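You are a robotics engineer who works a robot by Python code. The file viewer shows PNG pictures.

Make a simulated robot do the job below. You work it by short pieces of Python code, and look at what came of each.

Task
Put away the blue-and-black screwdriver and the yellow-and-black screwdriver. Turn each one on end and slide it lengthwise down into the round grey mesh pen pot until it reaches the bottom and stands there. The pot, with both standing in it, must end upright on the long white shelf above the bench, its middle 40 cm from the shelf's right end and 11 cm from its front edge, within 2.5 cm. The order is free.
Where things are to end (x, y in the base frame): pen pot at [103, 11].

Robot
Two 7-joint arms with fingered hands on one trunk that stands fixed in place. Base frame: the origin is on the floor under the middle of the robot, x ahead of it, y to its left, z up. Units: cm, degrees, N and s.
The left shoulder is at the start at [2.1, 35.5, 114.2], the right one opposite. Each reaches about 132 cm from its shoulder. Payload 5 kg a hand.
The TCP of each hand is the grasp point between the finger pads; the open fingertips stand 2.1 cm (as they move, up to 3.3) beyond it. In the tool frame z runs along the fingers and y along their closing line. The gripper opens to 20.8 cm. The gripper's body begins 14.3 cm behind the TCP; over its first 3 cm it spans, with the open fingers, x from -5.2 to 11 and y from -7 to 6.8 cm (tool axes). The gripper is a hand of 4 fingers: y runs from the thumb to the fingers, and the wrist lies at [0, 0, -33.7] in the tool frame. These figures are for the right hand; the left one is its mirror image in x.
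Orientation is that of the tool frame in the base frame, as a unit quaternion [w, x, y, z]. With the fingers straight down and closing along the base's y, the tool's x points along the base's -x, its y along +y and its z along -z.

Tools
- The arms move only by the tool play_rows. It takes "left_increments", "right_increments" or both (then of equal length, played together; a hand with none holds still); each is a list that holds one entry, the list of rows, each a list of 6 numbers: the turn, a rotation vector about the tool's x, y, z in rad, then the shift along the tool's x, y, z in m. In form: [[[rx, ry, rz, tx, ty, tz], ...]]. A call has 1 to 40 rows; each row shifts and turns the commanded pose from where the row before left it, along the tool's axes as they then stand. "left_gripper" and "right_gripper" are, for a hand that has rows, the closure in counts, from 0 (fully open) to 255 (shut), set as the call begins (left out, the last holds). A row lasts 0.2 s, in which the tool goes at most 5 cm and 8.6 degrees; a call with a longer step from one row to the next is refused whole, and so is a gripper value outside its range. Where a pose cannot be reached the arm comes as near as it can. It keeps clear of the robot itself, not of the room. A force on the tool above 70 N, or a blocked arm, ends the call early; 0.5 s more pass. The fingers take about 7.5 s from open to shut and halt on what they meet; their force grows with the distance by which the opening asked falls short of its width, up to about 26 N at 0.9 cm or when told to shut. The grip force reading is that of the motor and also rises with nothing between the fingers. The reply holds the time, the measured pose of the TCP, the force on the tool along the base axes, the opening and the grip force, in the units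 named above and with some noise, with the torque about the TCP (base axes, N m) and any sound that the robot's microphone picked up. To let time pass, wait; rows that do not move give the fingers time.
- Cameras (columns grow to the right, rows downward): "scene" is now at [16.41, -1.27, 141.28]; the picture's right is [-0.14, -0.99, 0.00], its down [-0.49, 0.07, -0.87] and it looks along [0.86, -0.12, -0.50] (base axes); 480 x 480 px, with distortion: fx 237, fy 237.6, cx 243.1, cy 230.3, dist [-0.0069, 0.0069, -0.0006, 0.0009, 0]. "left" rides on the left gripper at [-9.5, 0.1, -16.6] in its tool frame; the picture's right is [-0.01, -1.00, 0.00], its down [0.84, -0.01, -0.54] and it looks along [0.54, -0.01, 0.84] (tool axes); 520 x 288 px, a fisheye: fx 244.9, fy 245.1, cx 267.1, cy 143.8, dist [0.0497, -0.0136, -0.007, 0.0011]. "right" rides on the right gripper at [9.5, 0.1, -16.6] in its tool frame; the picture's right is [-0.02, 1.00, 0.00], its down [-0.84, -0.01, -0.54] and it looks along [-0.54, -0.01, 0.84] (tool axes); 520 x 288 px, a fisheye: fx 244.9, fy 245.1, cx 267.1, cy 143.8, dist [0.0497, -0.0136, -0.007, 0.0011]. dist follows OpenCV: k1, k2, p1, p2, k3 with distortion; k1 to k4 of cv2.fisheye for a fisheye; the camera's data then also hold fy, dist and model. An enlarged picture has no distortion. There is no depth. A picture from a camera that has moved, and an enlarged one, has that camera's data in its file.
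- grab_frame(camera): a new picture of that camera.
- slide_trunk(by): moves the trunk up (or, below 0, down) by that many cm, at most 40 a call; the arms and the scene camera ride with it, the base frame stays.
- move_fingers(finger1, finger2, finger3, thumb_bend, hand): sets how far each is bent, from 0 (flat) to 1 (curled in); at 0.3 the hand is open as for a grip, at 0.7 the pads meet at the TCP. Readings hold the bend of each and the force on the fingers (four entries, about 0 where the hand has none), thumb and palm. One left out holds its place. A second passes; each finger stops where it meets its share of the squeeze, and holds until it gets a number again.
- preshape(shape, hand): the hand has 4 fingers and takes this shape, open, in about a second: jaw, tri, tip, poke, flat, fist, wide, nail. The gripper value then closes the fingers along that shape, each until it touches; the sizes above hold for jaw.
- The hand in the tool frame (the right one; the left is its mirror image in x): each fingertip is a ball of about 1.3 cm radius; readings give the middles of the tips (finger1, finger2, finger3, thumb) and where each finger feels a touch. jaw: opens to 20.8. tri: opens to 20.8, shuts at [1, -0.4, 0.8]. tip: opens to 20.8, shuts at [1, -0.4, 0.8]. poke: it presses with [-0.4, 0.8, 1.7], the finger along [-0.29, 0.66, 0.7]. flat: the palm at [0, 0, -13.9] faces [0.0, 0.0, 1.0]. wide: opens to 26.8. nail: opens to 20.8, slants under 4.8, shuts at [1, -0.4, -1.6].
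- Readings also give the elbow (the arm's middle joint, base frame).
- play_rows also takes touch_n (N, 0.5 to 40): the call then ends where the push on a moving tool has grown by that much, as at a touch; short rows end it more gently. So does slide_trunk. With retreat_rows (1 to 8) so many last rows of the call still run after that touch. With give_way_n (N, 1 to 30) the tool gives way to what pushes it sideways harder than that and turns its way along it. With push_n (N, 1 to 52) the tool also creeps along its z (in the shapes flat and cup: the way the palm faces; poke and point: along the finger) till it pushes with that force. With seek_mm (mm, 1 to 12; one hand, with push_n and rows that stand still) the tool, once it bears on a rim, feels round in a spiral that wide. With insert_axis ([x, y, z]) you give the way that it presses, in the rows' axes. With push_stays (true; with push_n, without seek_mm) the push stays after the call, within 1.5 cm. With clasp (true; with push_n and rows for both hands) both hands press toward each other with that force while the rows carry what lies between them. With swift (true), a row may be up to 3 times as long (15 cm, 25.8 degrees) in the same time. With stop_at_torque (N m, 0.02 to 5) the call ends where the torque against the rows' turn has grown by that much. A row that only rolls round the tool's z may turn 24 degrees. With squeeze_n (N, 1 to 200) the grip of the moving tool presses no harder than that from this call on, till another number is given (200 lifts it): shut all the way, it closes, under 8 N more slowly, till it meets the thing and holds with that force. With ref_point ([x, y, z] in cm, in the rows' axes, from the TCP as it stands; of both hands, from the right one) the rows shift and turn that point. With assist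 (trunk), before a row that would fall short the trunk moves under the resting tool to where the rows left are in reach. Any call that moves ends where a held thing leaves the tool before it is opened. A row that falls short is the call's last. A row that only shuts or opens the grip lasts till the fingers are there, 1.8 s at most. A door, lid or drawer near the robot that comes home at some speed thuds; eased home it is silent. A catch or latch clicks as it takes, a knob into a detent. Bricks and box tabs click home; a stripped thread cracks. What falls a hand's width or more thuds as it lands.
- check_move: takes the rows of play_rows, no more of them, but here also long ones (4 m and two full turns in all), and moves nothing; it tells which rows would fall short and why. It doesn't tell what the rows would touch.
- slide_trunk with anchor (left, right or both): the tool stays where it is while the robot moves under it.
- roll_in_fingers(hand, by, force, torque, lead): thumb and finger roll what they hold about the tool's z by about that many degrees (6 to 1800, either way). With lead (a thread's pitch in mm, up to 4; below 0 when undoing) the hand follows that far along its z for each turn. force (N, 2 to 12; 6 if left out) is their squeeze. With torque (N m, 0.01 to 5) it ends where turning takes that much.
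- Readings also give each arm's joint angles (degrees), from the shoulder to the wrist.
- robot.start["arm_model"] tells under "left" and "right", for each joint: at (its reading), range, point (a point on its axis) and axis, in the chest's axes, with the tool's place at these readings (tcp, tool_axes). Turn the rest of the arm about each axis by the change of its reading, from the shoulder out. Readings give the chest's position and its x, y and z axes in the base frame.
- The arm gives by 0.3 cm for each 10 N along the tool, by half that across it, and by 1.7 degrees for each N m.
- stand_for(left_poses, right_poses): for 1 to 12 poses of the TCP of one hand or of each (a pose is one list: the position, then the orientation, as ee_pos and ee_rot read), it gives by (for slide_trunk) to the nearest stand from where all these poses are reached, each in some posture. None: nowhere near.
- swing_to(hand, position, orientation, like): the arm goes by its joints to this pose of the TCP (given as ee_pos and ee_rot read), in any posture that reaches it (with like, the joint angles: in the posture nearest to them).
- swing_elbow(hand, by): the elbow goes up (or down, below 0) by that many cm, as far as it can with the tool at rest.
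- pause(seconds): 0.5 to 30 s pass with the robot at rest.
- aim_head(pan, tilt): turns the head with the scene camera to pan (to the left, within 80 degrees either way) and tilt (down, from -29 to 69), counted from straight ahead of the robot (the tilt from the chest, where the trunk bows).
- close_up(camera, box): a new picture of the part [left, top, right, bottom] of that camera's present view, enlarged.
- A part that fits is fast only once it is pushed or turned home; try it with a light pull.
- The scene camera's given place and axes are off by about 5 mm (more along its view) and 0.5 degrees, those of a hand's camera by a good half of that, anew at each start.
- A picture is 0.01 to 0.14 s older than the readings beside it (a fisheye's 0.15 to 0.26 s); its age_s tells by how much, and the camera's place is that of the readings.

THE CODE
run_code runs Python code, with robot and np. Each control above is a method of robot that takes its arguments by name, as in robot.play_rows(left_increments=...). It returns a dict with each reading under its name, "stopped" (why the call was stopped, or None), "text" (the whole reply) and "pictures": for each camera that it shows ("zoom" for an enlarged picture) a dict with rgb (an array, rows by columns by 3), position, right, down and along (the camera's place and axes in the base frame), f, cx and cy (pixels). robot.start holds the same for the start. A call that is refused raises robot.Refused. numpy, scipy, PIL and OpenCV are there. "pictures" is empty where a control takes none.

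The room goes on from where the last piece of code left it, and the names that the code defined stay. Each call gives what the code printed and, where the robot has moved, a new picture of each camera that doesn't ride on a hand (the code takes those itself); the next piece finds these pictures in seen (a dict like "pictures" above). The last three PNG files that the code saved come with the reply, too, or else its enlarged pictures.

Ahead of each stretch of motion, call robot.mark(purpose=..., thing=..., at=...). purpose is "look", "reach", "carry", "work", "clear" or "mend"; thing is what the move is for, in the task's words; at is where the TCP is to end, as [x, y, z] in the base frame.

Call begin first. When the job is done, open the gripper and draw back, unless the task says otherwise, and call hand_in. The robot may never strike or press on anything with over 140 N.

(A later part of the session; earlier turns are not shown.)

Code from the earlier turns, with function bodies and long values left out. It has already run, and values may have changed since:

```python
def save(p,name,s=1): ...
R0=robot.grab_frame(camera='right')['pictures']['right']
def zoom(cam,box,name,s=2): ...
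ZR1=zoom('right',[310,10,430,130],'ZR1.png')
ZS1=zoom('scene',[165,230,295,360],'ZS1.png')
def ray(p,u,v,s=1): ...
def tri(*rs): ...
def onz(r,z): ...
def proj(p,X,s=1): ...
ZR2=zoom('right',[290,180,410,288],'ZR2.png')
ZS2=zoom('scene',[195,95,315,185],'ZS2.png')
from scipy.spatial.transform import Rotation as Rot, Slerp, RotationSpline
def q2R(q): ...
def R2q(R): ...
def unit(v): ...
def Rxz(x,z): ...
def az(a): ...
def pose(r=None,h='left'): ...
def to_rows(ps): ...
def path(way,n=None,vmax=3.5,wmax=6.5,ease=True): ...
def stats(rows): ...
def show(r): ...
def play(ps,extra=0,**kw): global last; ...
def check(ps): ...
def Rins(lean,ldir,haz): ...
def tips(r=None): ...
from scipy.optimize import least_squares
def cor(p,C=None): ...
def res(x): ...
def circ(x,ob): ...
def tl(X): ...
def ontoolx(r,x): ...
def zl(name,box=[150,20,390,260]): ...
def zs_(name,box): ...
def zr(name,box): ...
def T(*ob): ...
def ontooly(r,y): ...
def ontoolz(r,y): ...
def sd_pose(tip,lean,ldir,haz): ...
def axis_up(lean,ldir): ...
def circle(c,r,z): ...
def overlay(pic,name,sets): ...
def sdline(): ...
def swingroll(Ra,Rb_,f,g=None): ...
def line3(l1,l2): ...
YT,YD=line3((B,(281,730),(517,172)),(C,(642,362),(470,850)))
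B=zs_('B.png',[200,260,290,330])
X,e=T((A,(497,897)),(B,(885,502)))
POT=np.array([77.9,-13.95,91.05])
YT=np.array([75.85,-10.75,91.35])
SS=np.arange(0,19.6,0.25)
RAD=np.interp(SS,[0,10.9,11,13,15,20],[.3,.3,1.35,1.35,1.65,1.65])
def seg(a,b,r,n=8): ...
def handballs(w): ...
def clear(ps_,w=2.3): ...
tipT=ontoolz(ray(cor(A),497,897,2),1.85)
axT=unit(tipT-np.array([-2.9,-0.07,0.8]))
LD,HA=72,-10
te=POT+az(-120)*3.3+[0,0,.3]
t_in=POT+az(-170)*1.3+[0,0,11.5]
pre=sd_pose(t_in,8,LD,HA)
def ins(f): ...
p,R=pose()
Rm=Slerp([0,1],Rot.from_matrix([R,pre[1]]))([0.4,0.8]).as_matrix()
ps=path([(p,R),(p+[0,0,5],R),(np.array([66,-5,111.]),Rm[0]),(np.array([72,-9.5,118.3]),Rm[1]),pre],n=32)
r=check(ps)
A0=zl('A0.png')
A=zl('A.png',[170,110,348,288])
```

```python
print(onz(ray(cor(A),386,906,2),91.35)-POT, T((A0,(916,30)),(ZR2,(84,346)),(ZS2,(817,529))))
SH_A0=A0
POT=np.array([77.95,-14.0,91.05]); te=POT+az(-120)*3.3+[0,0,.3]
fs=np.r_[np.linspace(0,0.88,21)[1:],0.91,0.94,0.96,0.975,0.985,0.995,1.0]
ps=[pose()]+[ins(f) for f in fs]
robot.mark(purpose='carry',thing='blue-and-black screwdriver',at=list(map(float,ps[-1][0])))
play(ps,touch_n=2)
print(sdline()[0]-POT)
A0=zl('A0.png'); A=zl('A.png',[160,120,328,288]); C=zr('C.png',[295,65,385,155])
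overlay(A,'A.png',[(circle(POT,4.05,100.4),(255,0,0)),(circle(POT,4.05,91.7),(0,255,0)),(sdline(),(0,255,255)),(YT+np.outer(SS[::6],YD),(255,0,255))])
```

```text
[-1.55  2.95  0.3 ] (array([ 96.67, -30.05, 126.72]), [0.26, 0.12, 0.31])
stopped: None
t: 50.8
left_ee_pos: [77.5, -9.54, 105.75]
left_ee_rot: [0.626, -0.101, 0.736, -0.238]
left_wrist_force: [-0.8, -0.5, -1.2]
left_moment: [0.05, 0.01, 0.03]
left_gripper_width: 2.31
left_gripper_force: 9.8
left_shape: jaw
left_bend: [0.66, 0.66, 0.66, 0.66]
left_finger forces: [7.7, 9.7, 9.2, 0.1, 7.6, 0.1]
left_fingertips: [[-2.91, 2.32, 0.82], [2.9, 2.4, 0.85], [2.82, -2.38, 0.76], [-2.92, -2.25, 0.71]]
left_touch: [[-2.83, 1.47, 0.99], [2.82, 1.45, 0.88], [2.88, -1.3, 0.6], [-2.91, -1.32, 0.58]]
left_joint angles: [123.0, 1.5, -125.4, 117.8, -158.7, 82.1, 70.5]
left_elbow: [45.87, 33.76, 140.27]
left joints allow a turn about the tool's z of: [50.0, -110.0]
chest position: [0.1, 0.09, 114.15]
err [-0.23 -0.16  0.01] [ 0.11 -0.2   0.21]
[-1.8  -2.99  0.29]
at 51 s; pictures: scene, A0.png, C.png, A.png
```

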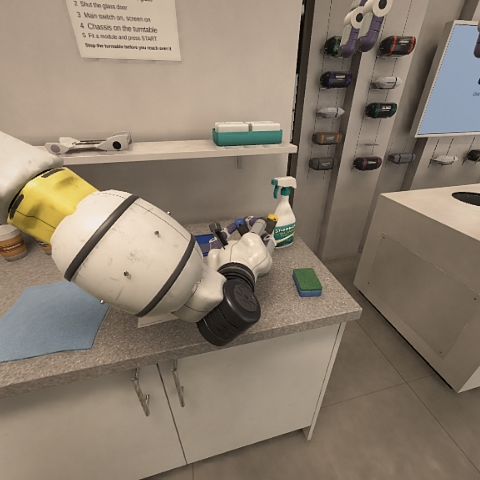

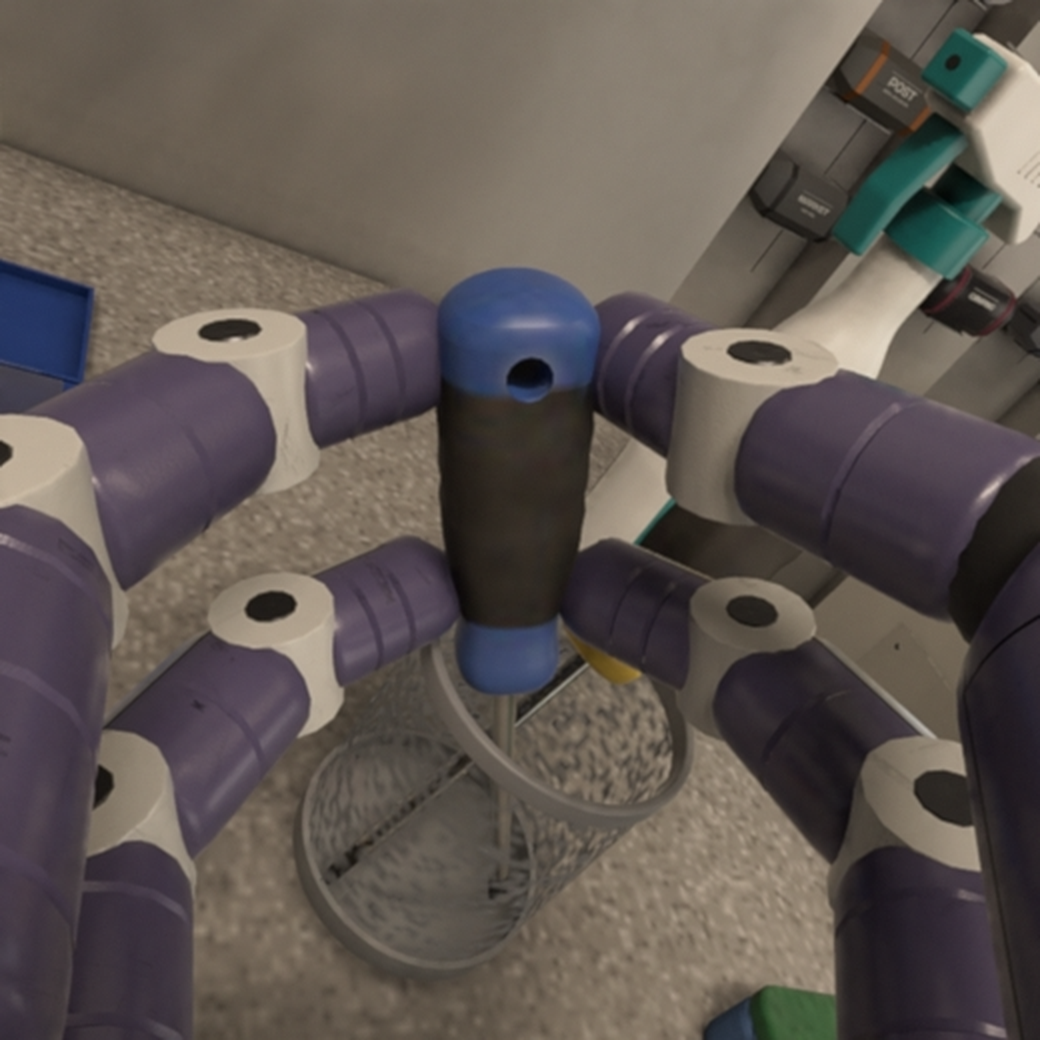

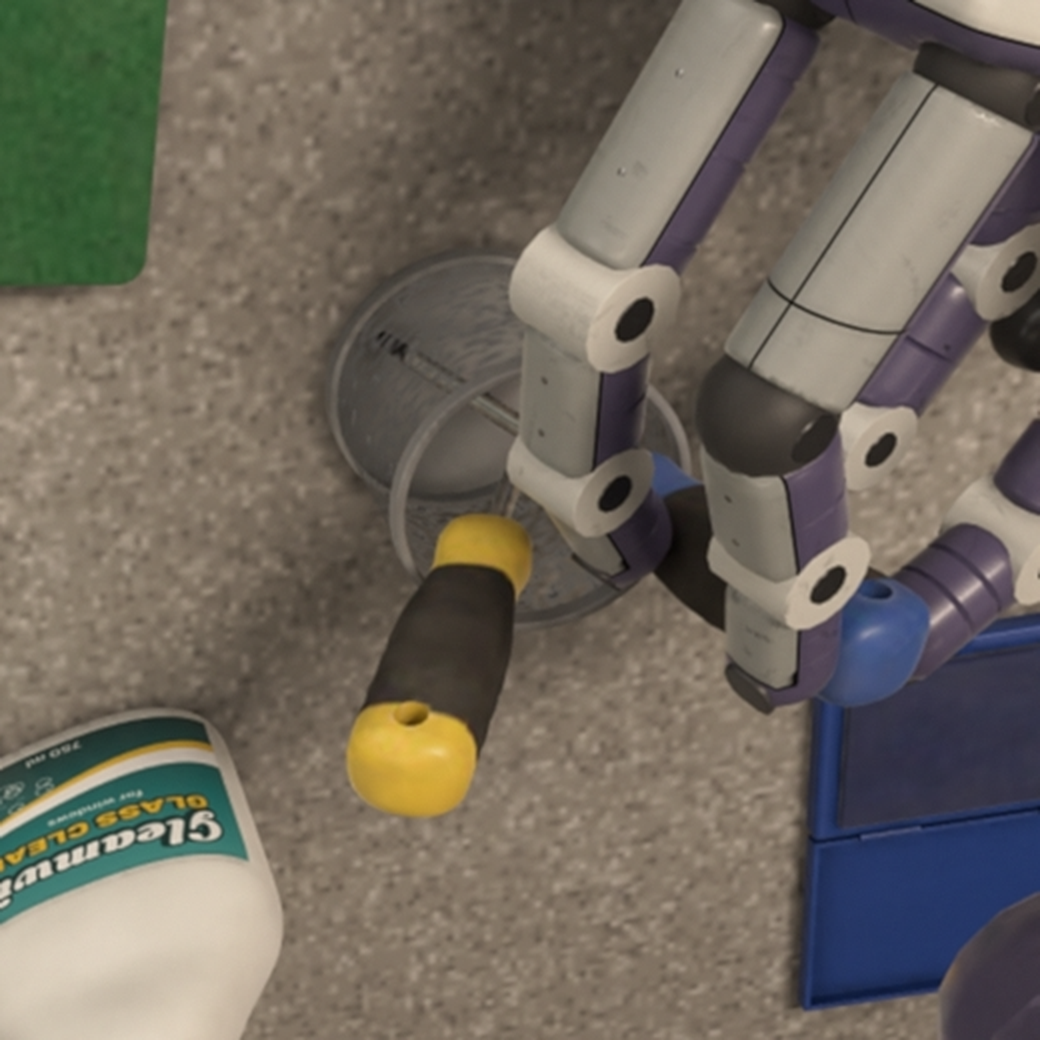

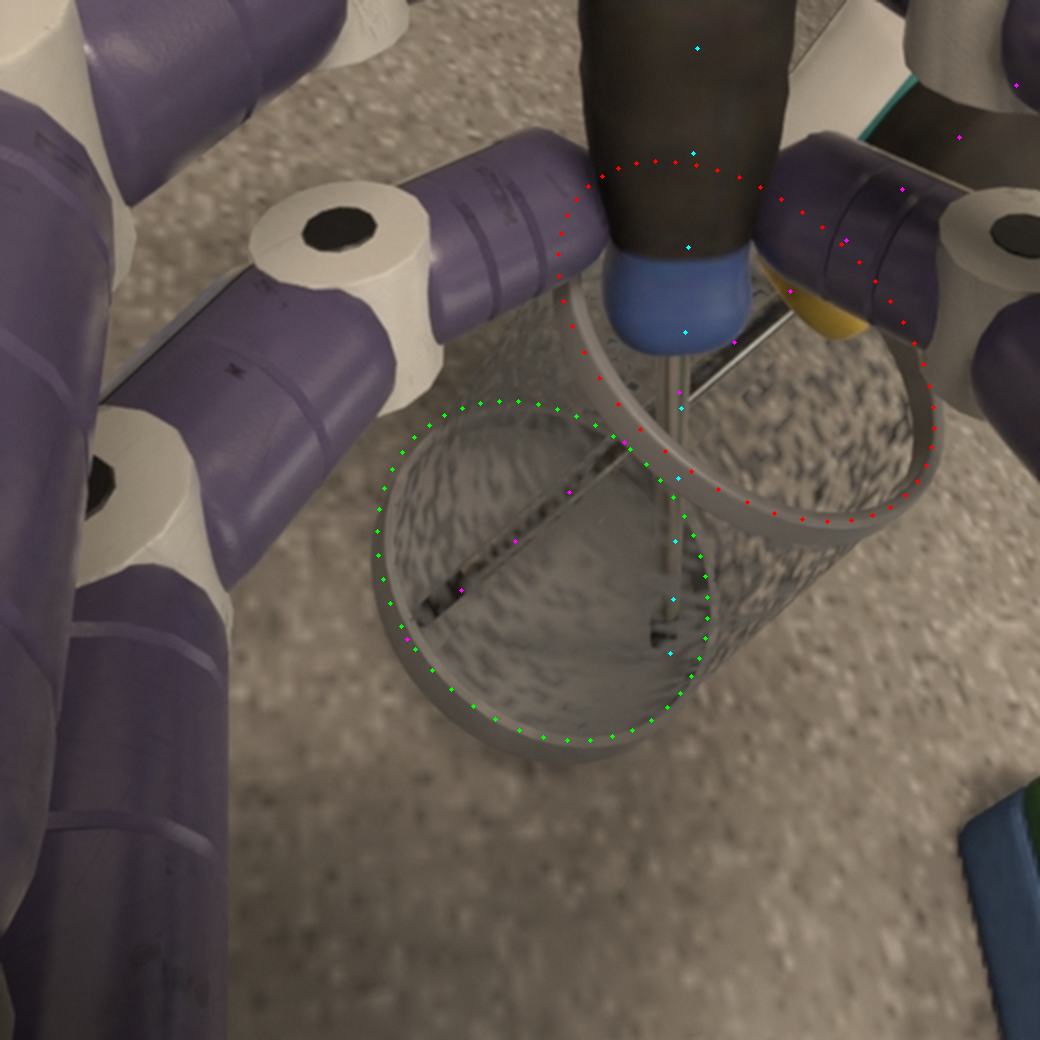

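```python
print(T((A,(663,647)),(C,(377,336)))[0]-POT)
t0=sdline()[0]
e=sd_pose(t0+[0,0,-0.05],30.8,LD,HA); print(clear(e))
robot.mark(purpose='carry',thing='blue-and-black screwdriver',at=list(map(float,e[0])))
play(path([pose(),e],n=5),touch_n=3)
robot.mark(purpose='clear',thing='blue-and-black screwdriver',at=list(map(float,e[0])))
last=robot.play_rows(left_increments=[[[0.]*6]*6],left_gripper=190); show(last)
A0=zl('A0.png'); C=zr('C.png',[295,65,385,155])
```

```text
[-1.75 -2.67  0.54]
{'shafts': 0.17, 'handles': 1.39, 'hand_y': 2.02, 'sd_rim': 0.11, 'hand_rim': 0.59, 'stamp': 2.02}
stopped: None
t: 52.2
left_ee_pos: [77.88, -8.73, 105.33]
left_ee_rot: [0.616, -0.116, 0.736, -0.256]
left_wrist_force: [-0.4, -0.3, 0.5]
left_moment: [0.0, 0.02, 0.0]
left_gripper_width: 2.31
left_gripper_force: 9.7
left_shape: jaw
left_bend: [0.66, 0.66, 0.66, 0.66]
left_finger forces: [7.5, 9.4, 9.7, 0.0, 7.8, 0.1]
left_fingertips: [[-2.91, 2.32, 0.82], [2.9, 2.4, 0.85], [2.82, -2.38, 0.76], [-2.92, -2.25, 0.71]]
left_touch: [[-2.84, 1.42, 1.03], [2.76, 1.35, 0.92], [2.77, -1.32, 0.67], [-2.87, -1.31, 0.58]]
left_joint angles: [121.9, 3.3, -125.3, 118.2, -160.5, 81.3, 72.4]
left_elbow: [46.6, 35.22, 139.16]
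left joints allow a turn about the tool's z of: [50.0, -110.0]
chest position: [0.11, 0.1, 114.15]
err [0.09 0.12 0.04] [0.09 0.08 0.08]
stopped: None
t: 54.3
left_ee_pos: [77.88, -8.73, 105.34]
left_ee_rot: [0.617, -0.115, 0.736, -0.256]
left_wrist_force: [0.2, -0.4, -0.6]
left_mean force: [-0.14, -0.08, -0.01]
left_moment: [-0.03, -0.01, 0.01]
left_gripper_width: 5.39
left_gripper_force: 0.1
left_shape: jaw
left_bend: [0.6, 0.6, 0.6, 0.6]
left_finger forces: [0.0, 0.1, 0.0, 0.1, 0.1, 0.0]
left_fingertips: [[-2.9, 3.92, 0.81], [2.92, 3.91, 0.8], [2.9, -3.97, 0.79], [-2.9, -3.91, 0.91]]
left_joint angles: [121.9, 3.3, -125.3, 118.2, -160.5, 81.3, 72.4]
left_elbow: [46.6, 35.22, 139.16]
left joints allow a turn about the tool's z of: [50.0, -110.0]
chest position: [0.1, 0.09, 114.15]
at 54 s; pictures: scene, A0.png, C.png
```

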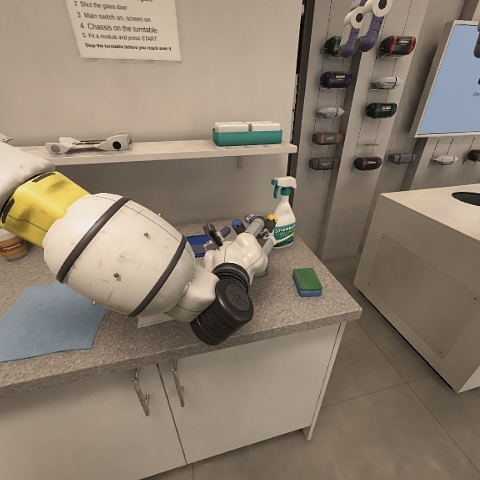

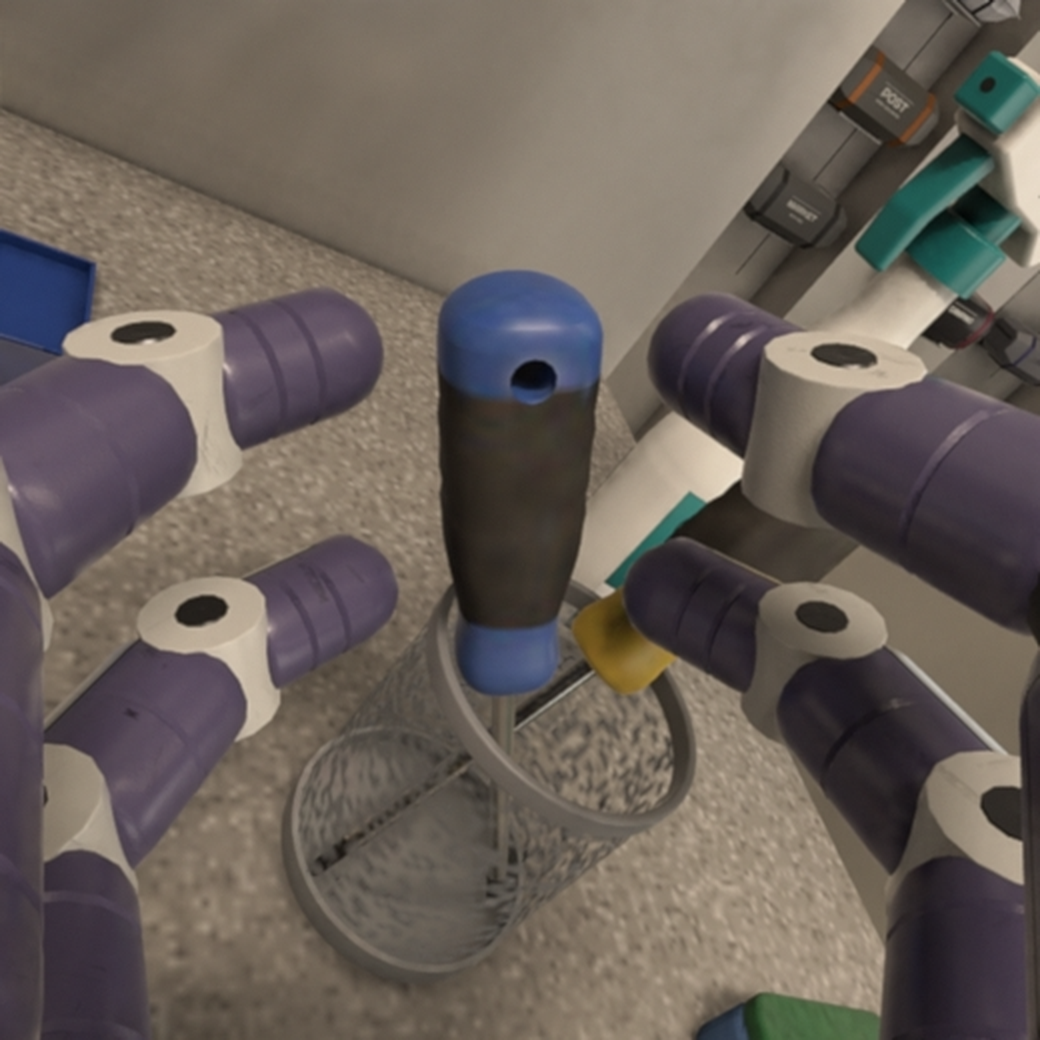

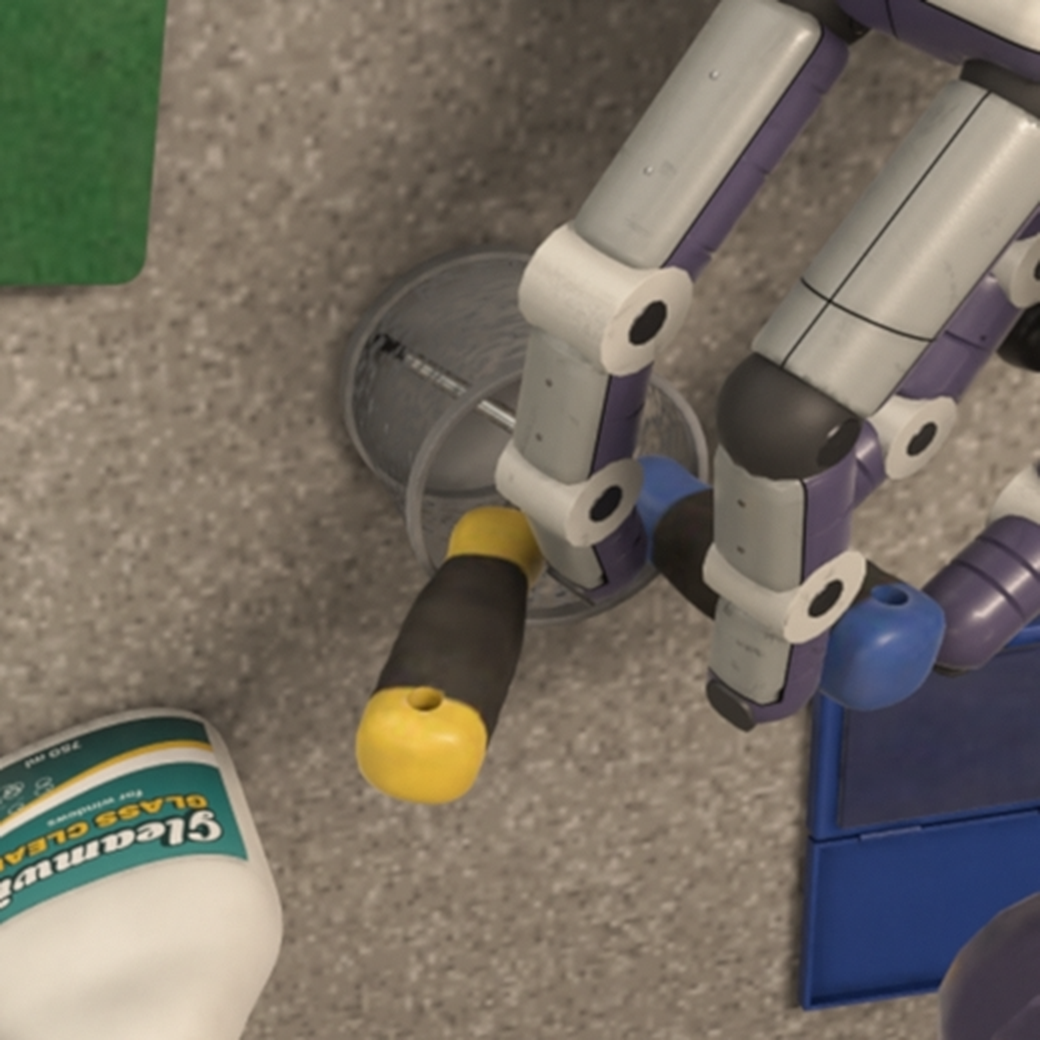

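```python
pr,Rr=pose(robot.start,'right')
def onx_r(r,x):
    o=Rr.T@(r[0]-pr); d=Rr.T@r[1]; return o+d*(x-o[0])/d[0]
for uv in [(915,272),(965,300),(864,198),(207,206)]: print('open knuckle',onx_r(ray(cor(R0),*uv,2),4.25))
print('thumb ball',onx_r(ray(cor(R0),128,310,2),2.9))
for uv in [(142,333),(64,345),(843,356)]: print('now',ontoolx(ray(cor(A0),*uv,2),-4.25))
for uv in [(432,701),(441,759),(567,667)]: print('stamp top',onz(ray(cor(ZR1),*uv,2),92.9))
print(T((ZR1,(432,701)),(ZS1,(434,333))),T((ZR1,(441,759)),(ZS1,(419,295))))
D=zr('D.png',[275,40,335,100])
ZSs=zs_('E.png',[275,255,335,305])
ob=[(A0,uv) for uv in [(293,825),(420,962),(390,728),(330,912),(490,935),(325,758)]]
s=least_squares(lambda x:circ([x[0],x[1],91.65,x[2]],ob),[78,-14,4]); print(s.x,s.fun)
ob=[(A0,uv) for uv in [(436,650),(695,750),(610,822),(500,755),(670,800)]]+[(C,uv) for uv in [(405,505),(708,470),(540,622),(445,410)]]
s=least_squares(lambda x:circ([x[0],x[1],100.4,x[2]],ob),[78,-14,4]); print(s.x,s.fun)
```

```text
open knuckle [ 4.25  9.24 -7.54]
open knuckle [ 4.25 10.01 -8.81]
open knuckle [ 4.25 10.7  -2.84]
open knuckle [  4.25 -11.15  -2.75]
thumb ball [  2.9  -12.12  -6.9 ]
now [-4.25  5.98 -2.95]
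now [-4.25  6.96 -3.5 ]
now [-4.25 -4.75 -3.53]
stamp top [74.25 -2.94 92.9 ]
stamp top [77.24 -2.01 92.9 ]
stamp top [73.08  3.19 92.9 ]
(array([74.56, -2.5 , 92.4 ]), [0.23, 0.23]) (array([77.42, -1.81, 92.43]), [0.02, 0.02])
[ 77.63 -13.53   3.83] [ 0.09  0.    0.1   0.02 -0.04 -0.18]
[ 77.8  -13.57   4.13] [-0.03  0.02  0.08 -0.08 -0.12  0.01  0.09 -0.03  0.06]
at 54 s; pictures: D.png, E.png
```

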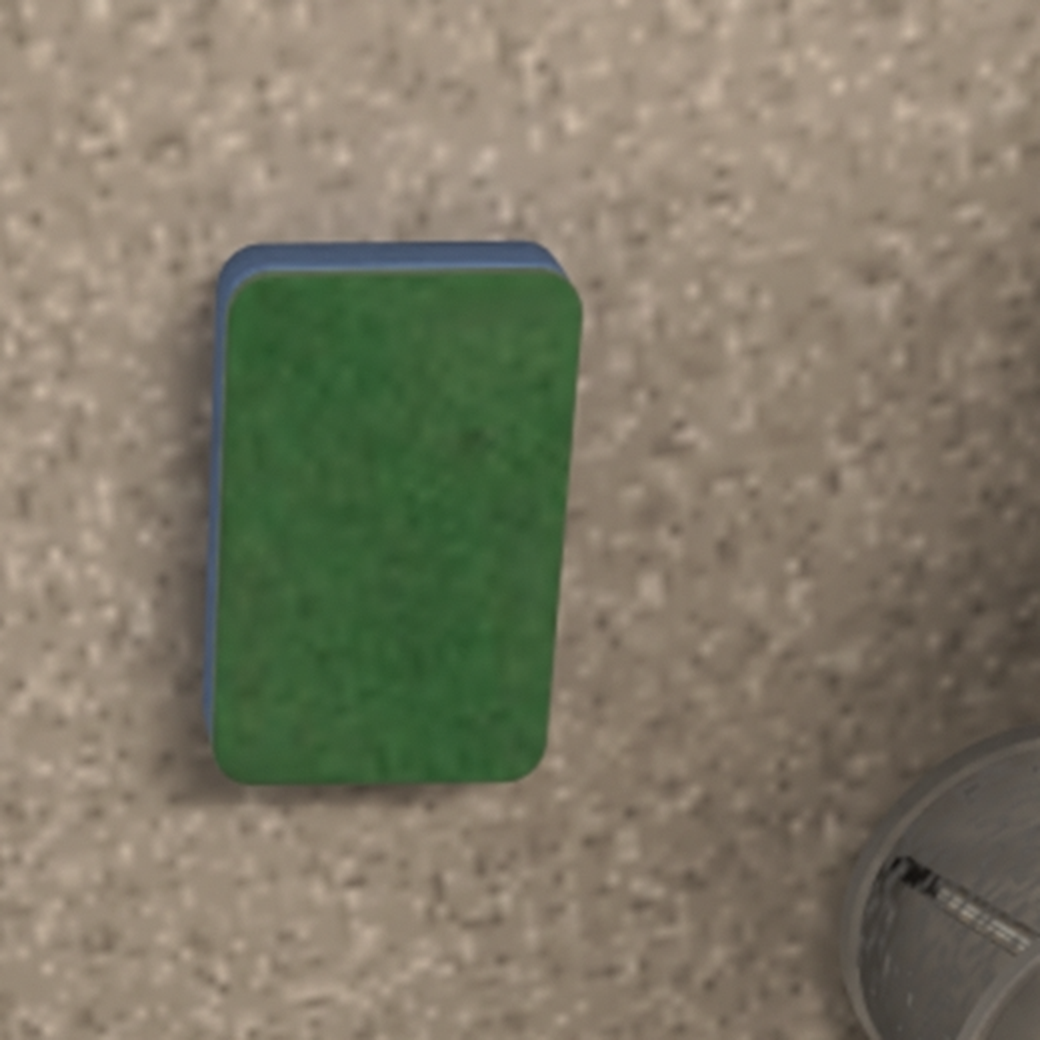

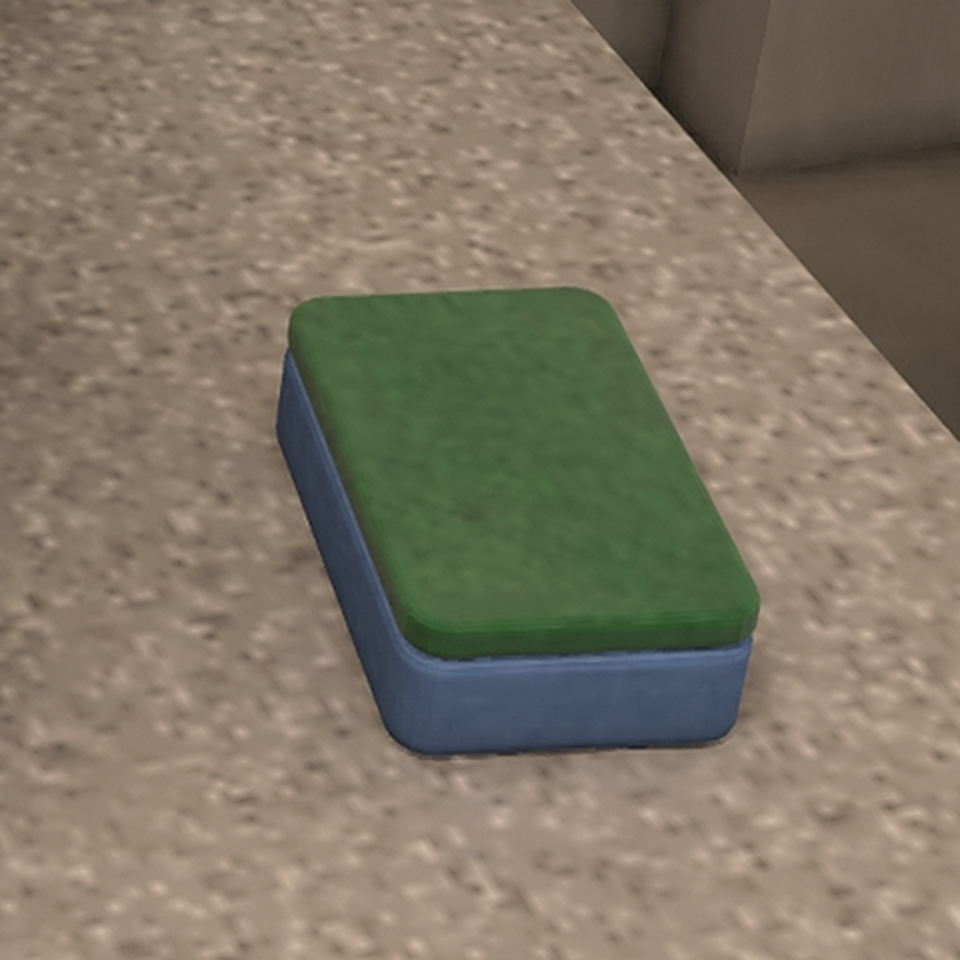

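```python
print(T((D,(402,535)),(ZSs,(522,442))))
SP=[onz(ray(cor(D),*uv,2),94) for uv in [(584,270),(545,783),(212,785),(230,272)]]; print(np.array(SP))
POT=np.array([77.85,-13.55,91.05])
BL=sdline(); BT=BL[0]; BD=unit(BL[1]-BL[0]); YT=np.array([75.85,-10.4,91.35])
def handballs(w):
    y=w/2+1.25; out=[]
    for sx in(1,-1):
        for sy in(1,-1):
            k1=5.7+0.66*(y-3.3); k2=7.7+0.27*(y-3.3)+(1.2 if(sx<0 and sy<0) else 0)
            out+=seg([sx*2.9,sy*y,.8],[sx*2.9,sy*k1,-2.0],1.35)+seg([sx*2.9,sy*k1,-2.0],[sx*2.9,sy*k2,-6.7],1.65)+seg([sx*2.9,sy*k2,-6.7],[sx*2.9,sy*4.5,-13.5],1.7)+seg([sx*3,sy*4.5,-15.5],[sx*3,sy*4,-21],2.7)
    return np.array(out)
def quad(a,b,c,d,zs):
    g=np.linspace(0,1,14); return np.array([np.r_[((a*(1-u)+b*u)*(1-v)+(d*(1-u)+c*u)*v)[:2],z] for u in g for v in g for z in zs])
SPG=quad(*SP,[92,93,94]); STP=quad(*np.array([[74.4,-2.7],[77.4,-1.9],[76.2,4],[73.2,3.4]]),[92,92.8])
def clear2(q,w):
    p,R=q; Hb=handballs(w); Hw=p+Hb[:,:3]@R.T
    d=lambda b,rb:round(float((np.linalg.norm(Hw[:,None]-b[None],axis=2)-Hb[:,3:]-rb).min()),1)
    return dict(y=d(YT+np.outer(SS,YD),RAD),b=d(BT+np.outer(SS,BD),RAD),pot=d(np.vstack([circle(POT,4.0,z) for z in np.linspace(91.2,100.3,14)]),0.05),sponge=d(SPG,0),stamp=min(d(STP,0),d(np.array([[75.2,.8,97.2]]),1.4)),bench=round(float((Hw[:,2]-Hb[:,3]).min()-91.05),1))
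PITCH=10
for HA in(-10,-6,-2):
    Rp=Rins(PITCH,HA,HA); pp=POT+[0,0,5.2]-0.7*Rp[:,2]
    print(HA,[clear2((pp-k*Rp[:,2],Rp),9.8) for k in(0,4)])
HA=-6; Rp=Rins(PITCH,HA,HA); pp=POT+[0,0,5.2]-0.7*Rp[:,2]
p,R=pose()
Rm=Slerp([0,1],Rot.from_matrix([R,Rp]))([0.05,0.6]).as_matrix()
ps=path([(p,R),(p-4.2*R[:,2],Rm[0]),(np.array([70.3,-11.2,102.5]),Rm[1]),(pp-6*Rp[:,2]+[0,0,.3],Rp)],n=15)
print(stats(to_rows(ps)))
for i,q in enumerate(ps):
    w=min(9.8,5.4+0.55*i); print(i,q[0],round(w,1),clear2(q,w))
check(ps+[(pp,Rp),(pp+[0,0,20],Rp),(pp+[0,10,40],Rins(PITCH,0,0)),(np.array([102.5,11,135]),Rins(PITCH,3,3)),(np.array([102.5,11,131]),Rins(PITCH,3,3))]);
```

```text
(array([ 68.08, -26.97,  94.26]), [0.05, 0.05])
[[ 63.7  -23.59  94.  ]
 [ 73.19 -24.16  94.  ]
 [ 72.72 -30.62  94.  ]
 [ 63.23 -29.96  94.  ]]
-10 [{'y': 2.6, 'b': 1.7, 'pot': 0.8, 'sponge': 1.7, 'stamp': 0.9, 'bench': 1.0}, {'y': 3.1, 'b': 2.5, 'pot': 1.6, 'sponge': 2.3, 'stamp': 1.9, 'bench': 1.7}]
-6 [{'y': 2.4, 'b': 1.7, 'pot': 0.8, 'sponge': 1.2, 'stamp': 1.3, 'bench': 1.0}, {'y': 3.0, 'b': 2.6, 'pot': 1.6, 'sponge': 1.5, 'stamp': 2.5, 'bench': 1.7}]
-2 [{'y': 2.3, 'b': 1.7, 'pot': 0.8, 'sponge': 0.6, 'stamp': 1.6, 'bench': 1.0}, {'y': 3.0, 'b': 2.7, 'pot': 1.6, 'sponge': 0.8, 'stamp': 3.2, 'bench': 1.7}]
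(15, np.float64(3.57), np.float64(1.56))
0 [ 77.88  -8.73 105.34] 5.4 {'y': 1.4, 'b': 0.9, 'pot': 1.2, 'sponge': 13.8, 'stamp': 1.6, 'bench': 6.8}
1 [ 77.39  -8.55 105.44] 6.0 {'y': 1.9, 'b': 1.2, 'pot': 1.6, 'sponge': 13.9, 'stamp': 1.7, 'bench': 6.9}
2 [ 76.3   -8.21 105.61] 6.5 {'y': 2.9, 'b': 1.7, 'pot': 2.2, 'sponge': 14.2, 'stamp': 1.9, 'bench': 7.0}
3 [ 74.79  -7.85 105.76] 7.1 {'y': 4.3, 'b': 2.7, 'pot': 3.1, 'sponge': 14.4, 'stamp': 2.2, 'bench': 7.2}
4 [ 73.64  -7.75 105.79] 7.6 {'y': 5.3, 'b': 3.7, 'pot': 3.9, 'sponge': 14.3, 'stamp': 2.5, 'bench': 7.3}
5 [ 72.74  -8.03 105.58] 8.2 {'y': 5.9, 'b': 4.2, 'pot': 4.0, 'sponge': 13.7, 'stamp': 3.0, 'bench': 7.3}
6 [ 71.91  -8.61 105.13] 8.7 {'y': 6.3, 'b': 4.6, 'pot': 3.8, 'sponge': 12.6, 'stamp': 3.5, 'bench': 7.1}
7 [ 71.19  -9.37 104.5 ] 9.2 {'y': 6.7, 'b': 4.8, 'pot': 3.7, 'sponge': 11.3, 'stamp': 4.1, 'bench': 6.7}
8 [ 70.66 -10.17 103.76] 9.8 {'y': 7.0, 'b': 5.0, 'pot': 3.7, 'sponge': 9.8, 'stamp': 4.5, 'bench': 6.3}
9 [ 70.35 -10.87 102.97] 9.8 {'y': 7.2, 'b': 4.9, 'pot': 3.8, 'sponge': 8.3, 'stamp': 4.9, 'bench': 5.9}
10 [ 70.3  -11.39 102.17] 9.8 {'y': 7.0, 'b': 4.7, 'pot': 3.8, 'sponge': 7.0, 'stamp': 5.1, 'bench': 5.5}
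11 [ 70.37 -11.83 101.2 ] 9.8 {'y': 6.7, 'b': 4.5, 'pot': 3.9, 'sponge': 5.6, 'stamp': 5.2, 'bench': 4.9}
12 [ 70.55 -12.23 100.06] 9.8 {'y': 6.1, 'b': 4.3, 'pot': 3.8, 'sponge': 4.3, 'stamp': 4.7, 'bench': 4.1}
13 [ 70.86 -12.58  98.88] 9.8 {'y': 5.3, 'b': 4.1, 'pot': 3.1, 'sponge': 3.1, 'stamp': 4.1, 'bench': 3.2}
14 [ 71.14 -12.78  98.08] 9.8 {'y': 4.8, 'b': 4.0, 'pot': 2.8, 'sponge': 2.3, 'stamp': 3.8, 'bench': 2.6}
15 [ 71.29 -12.86  97.71] 9.8 {'y': 4.5, 'b': 3.8, 'pot': 2.7, 'sponge': 2.0, 'stamp': 3.7, 'bench': 2.3}
every row is in reach
left fingertips at the last pose, as now bent (base frame): [[103.8, 15.1, 133.4], [102.7, 15.0, 127.7], [103.1, 7.2, 127.8], [104.2, 7.3, 133.5]]
at 54 s; pictures: scene
```

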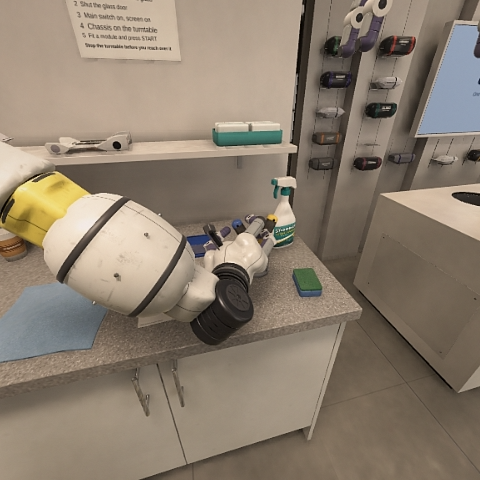

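```python
robot.mark(purpose='reach',thing='pen pot',at=list(map(float,pp)))
play(ps,left_gripper=135)
A0=zl('A0.png',[123,0,411,288]); C=zr('C.png',[285,45,405,155])
overlay(A0,'A.png',[(circle(POT,4.05,100.4),(255,0,0)),(circle(POT,4.05,91.7),(0,255,0))])
```

```text
stopped: None
t: 57.8
left_ee_pos: [71.31, -12.8, 97.63]
left_ee_rot: [0.64, 0.039, 0.767, -0.035]
left_wrist_force: [0.5, 1.3, -0.9]
left_moment: [-0.02, 0.0, -0.06]
left_gripper_width: 9.76
left_gripper_force: 0.0
left_shape: jaw
left_bend: [0.51, 0.51, 0.51, 0.51]
left_finger forces: [0.1, 0.1, 0.0, 0.1, 0.1, 0.0]
left_fingertips: [[-2.89, 6.08, 0.81], [2.91, 6.1, 0.77], [2.89, -6.15, 0.81], [-2.89, -6.17, 0.83]]
left_joint angles: [122.0, -12.0, -126.0, 115.5, -145.2, 90.2, 50.2]
left_elbow: [45.05, 21.63, 138.34]
left joints allow a turn about the tool's z of: [0.0, -140.0]
chest position: [0.19, 0.08, 114.29]
err [ 0.02  0.06 -0.08] [-0.18  0.33 -0.  ]
at 58 s; pictures: scene, A0.png, C.png, A.png
```

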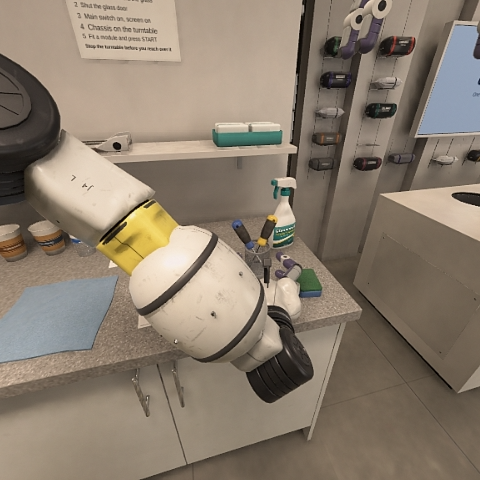

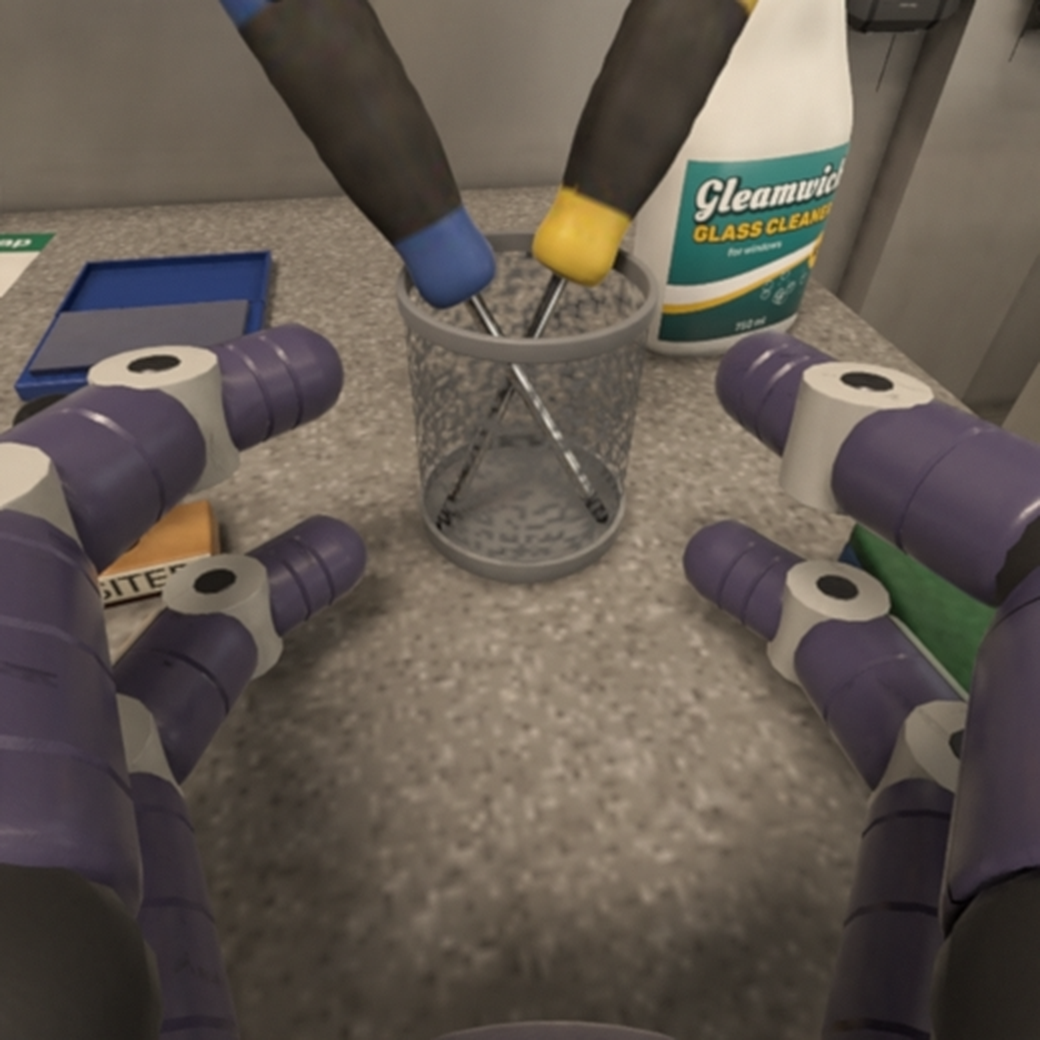

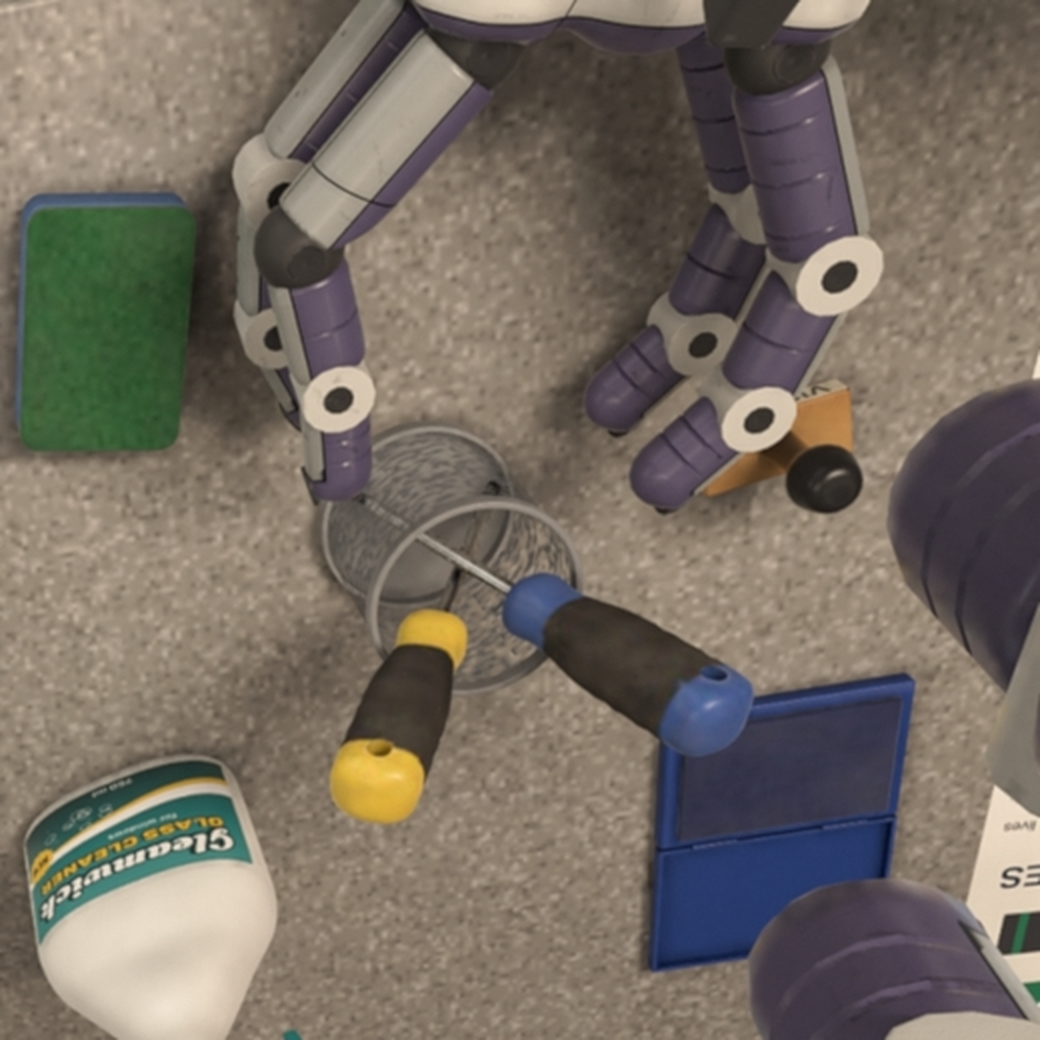

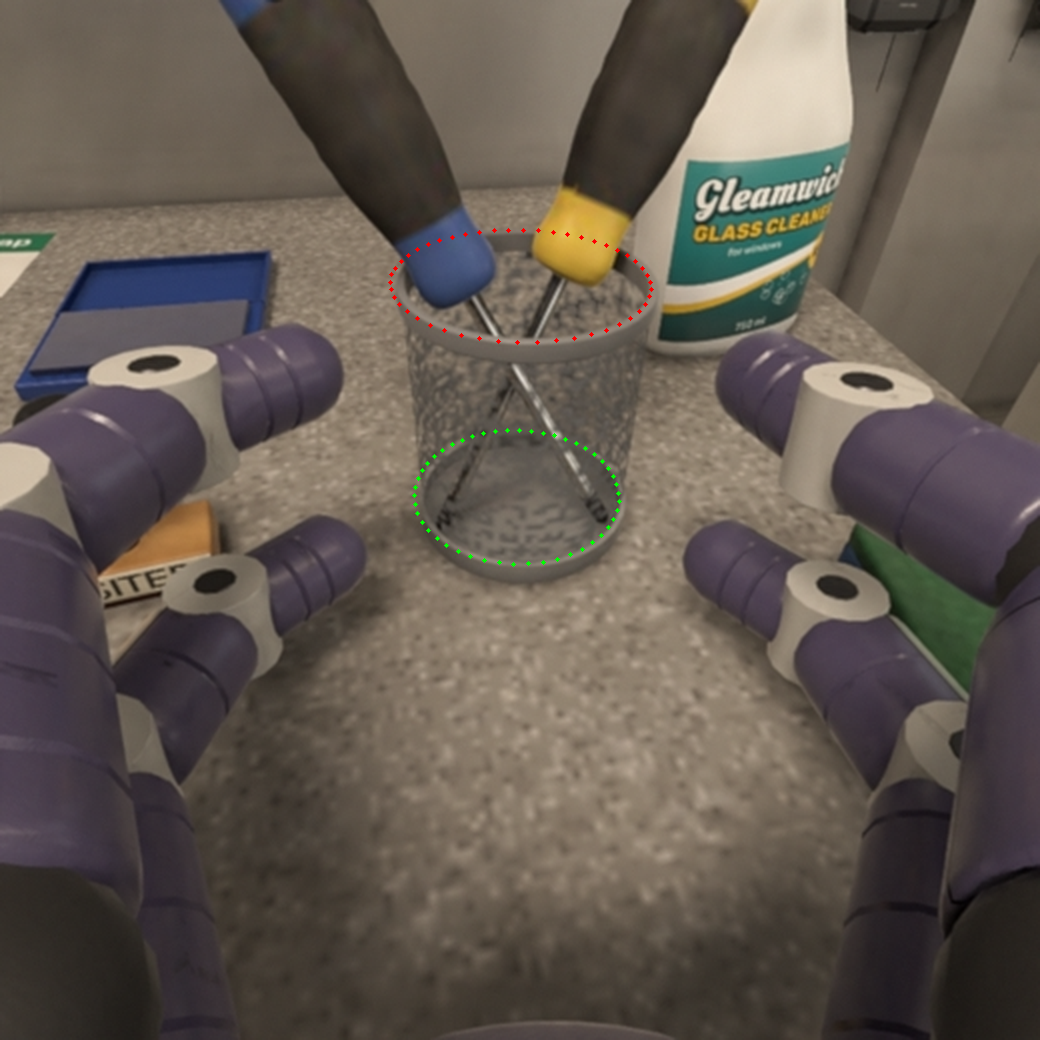

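```python
POT=np.array([77.85,-13.68,91.05]); pp=POT+[0,0,5.2]-0.65*Rp[:,2]
robot.mark(purpose='reach',thing='pen pot',at=list(map(float,pp)))
r=play(path([pose(),(pp,Rp)],n=12,ease=False),touch_n=4)
if r['stopped'] is None:
    last=robot.play_rows(left_increments=[[[0.]*6]*5],left_gripper=255,squeeze_n=8); show(last)
A0=zl('A0.png',[123,0,411,288]); C=zr('C.png',[285,45,405,155])
```

```text
stopped: None
t: 60.7
left_ee_pos: [77.26, -13.72, 96.44]
left_ee_rot: [0.641, 0.039, 0.765, -0.036]
left_wrist_force: [-0.4, -0.2, 0.1]
left_moment: [0.0, 0.02, -0.01]
left_gripper_width: 9.76
left_gripper_force: 0.1
left_shape: jaw
left_bend: [0.51, 0.51, 0.51, 0.51]
left_finger forces: [0.0, 0.0, 0.1, 0.0, 0.1, 0.1]
left_fingertips: [[-2.89, 6.08, 0.81], [2.91, 6.1, 0.77], [2.89, -6.15, 0.81], [-2.89, -6.17, 0.83]]
left_joint angles: [119.8, -11.9, -129.0, 108.5, -147.8, 84.5, 48.5]
left_elbow: [46.2, 22.17, 136.47]
left joints allow a turn about the tool's z of: [0.0, -140.0]
chest position: [0.02, 0.12, 114.24]
err [ 0.05 -0.11  0.08] [-0.28  0.09 -0.08]
stopped: None
t: 63.0
left_ee_pos: [77.26, -13.71, 96.45]
left_ee_rot: [0.642, 0.04, 0.765, -0.035]
left_wrist_force: [-0.5, 0.0, 0.4]
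left_mean force: [0.1, 0.19, -0.15]
left_moment: [-0.05, 0.09, 0.0]
left_gripper_width: 7.34
left_gripper_force: 7.5
left_shape: jaw
left_bend: [0.56, 0.55, 0.56, 0.56]
left_finger forces: [7.3, 5.5, 7.0, 0.1, 5.9, 0.0]
left_fingertips: [[-2.9, 5.01, 0.87], [2.9, 5.06, 0.86], [2.91, -4.92, 0.81], [-2.86, -4.74, 0.76]]
left_touch: [[-2.9, 4.0, 0.55], [2.92, 4.1, 1.01], [2.92, -3.86, 0.84], [-2.82, -3.73, 0.56]]
left_joint angles: [119.8, -12.0, -129.1, 108.5, -147.9, 84.6, 48.5]
left_elbow: [46.19, 22.02, 136.71]
left joints allow a turn about the tool's z of: [0.0, -140.0]
chest position: [0.03, 0.13, 114.24]
at 63 s; pictures: scene, A0.png, C.png
```

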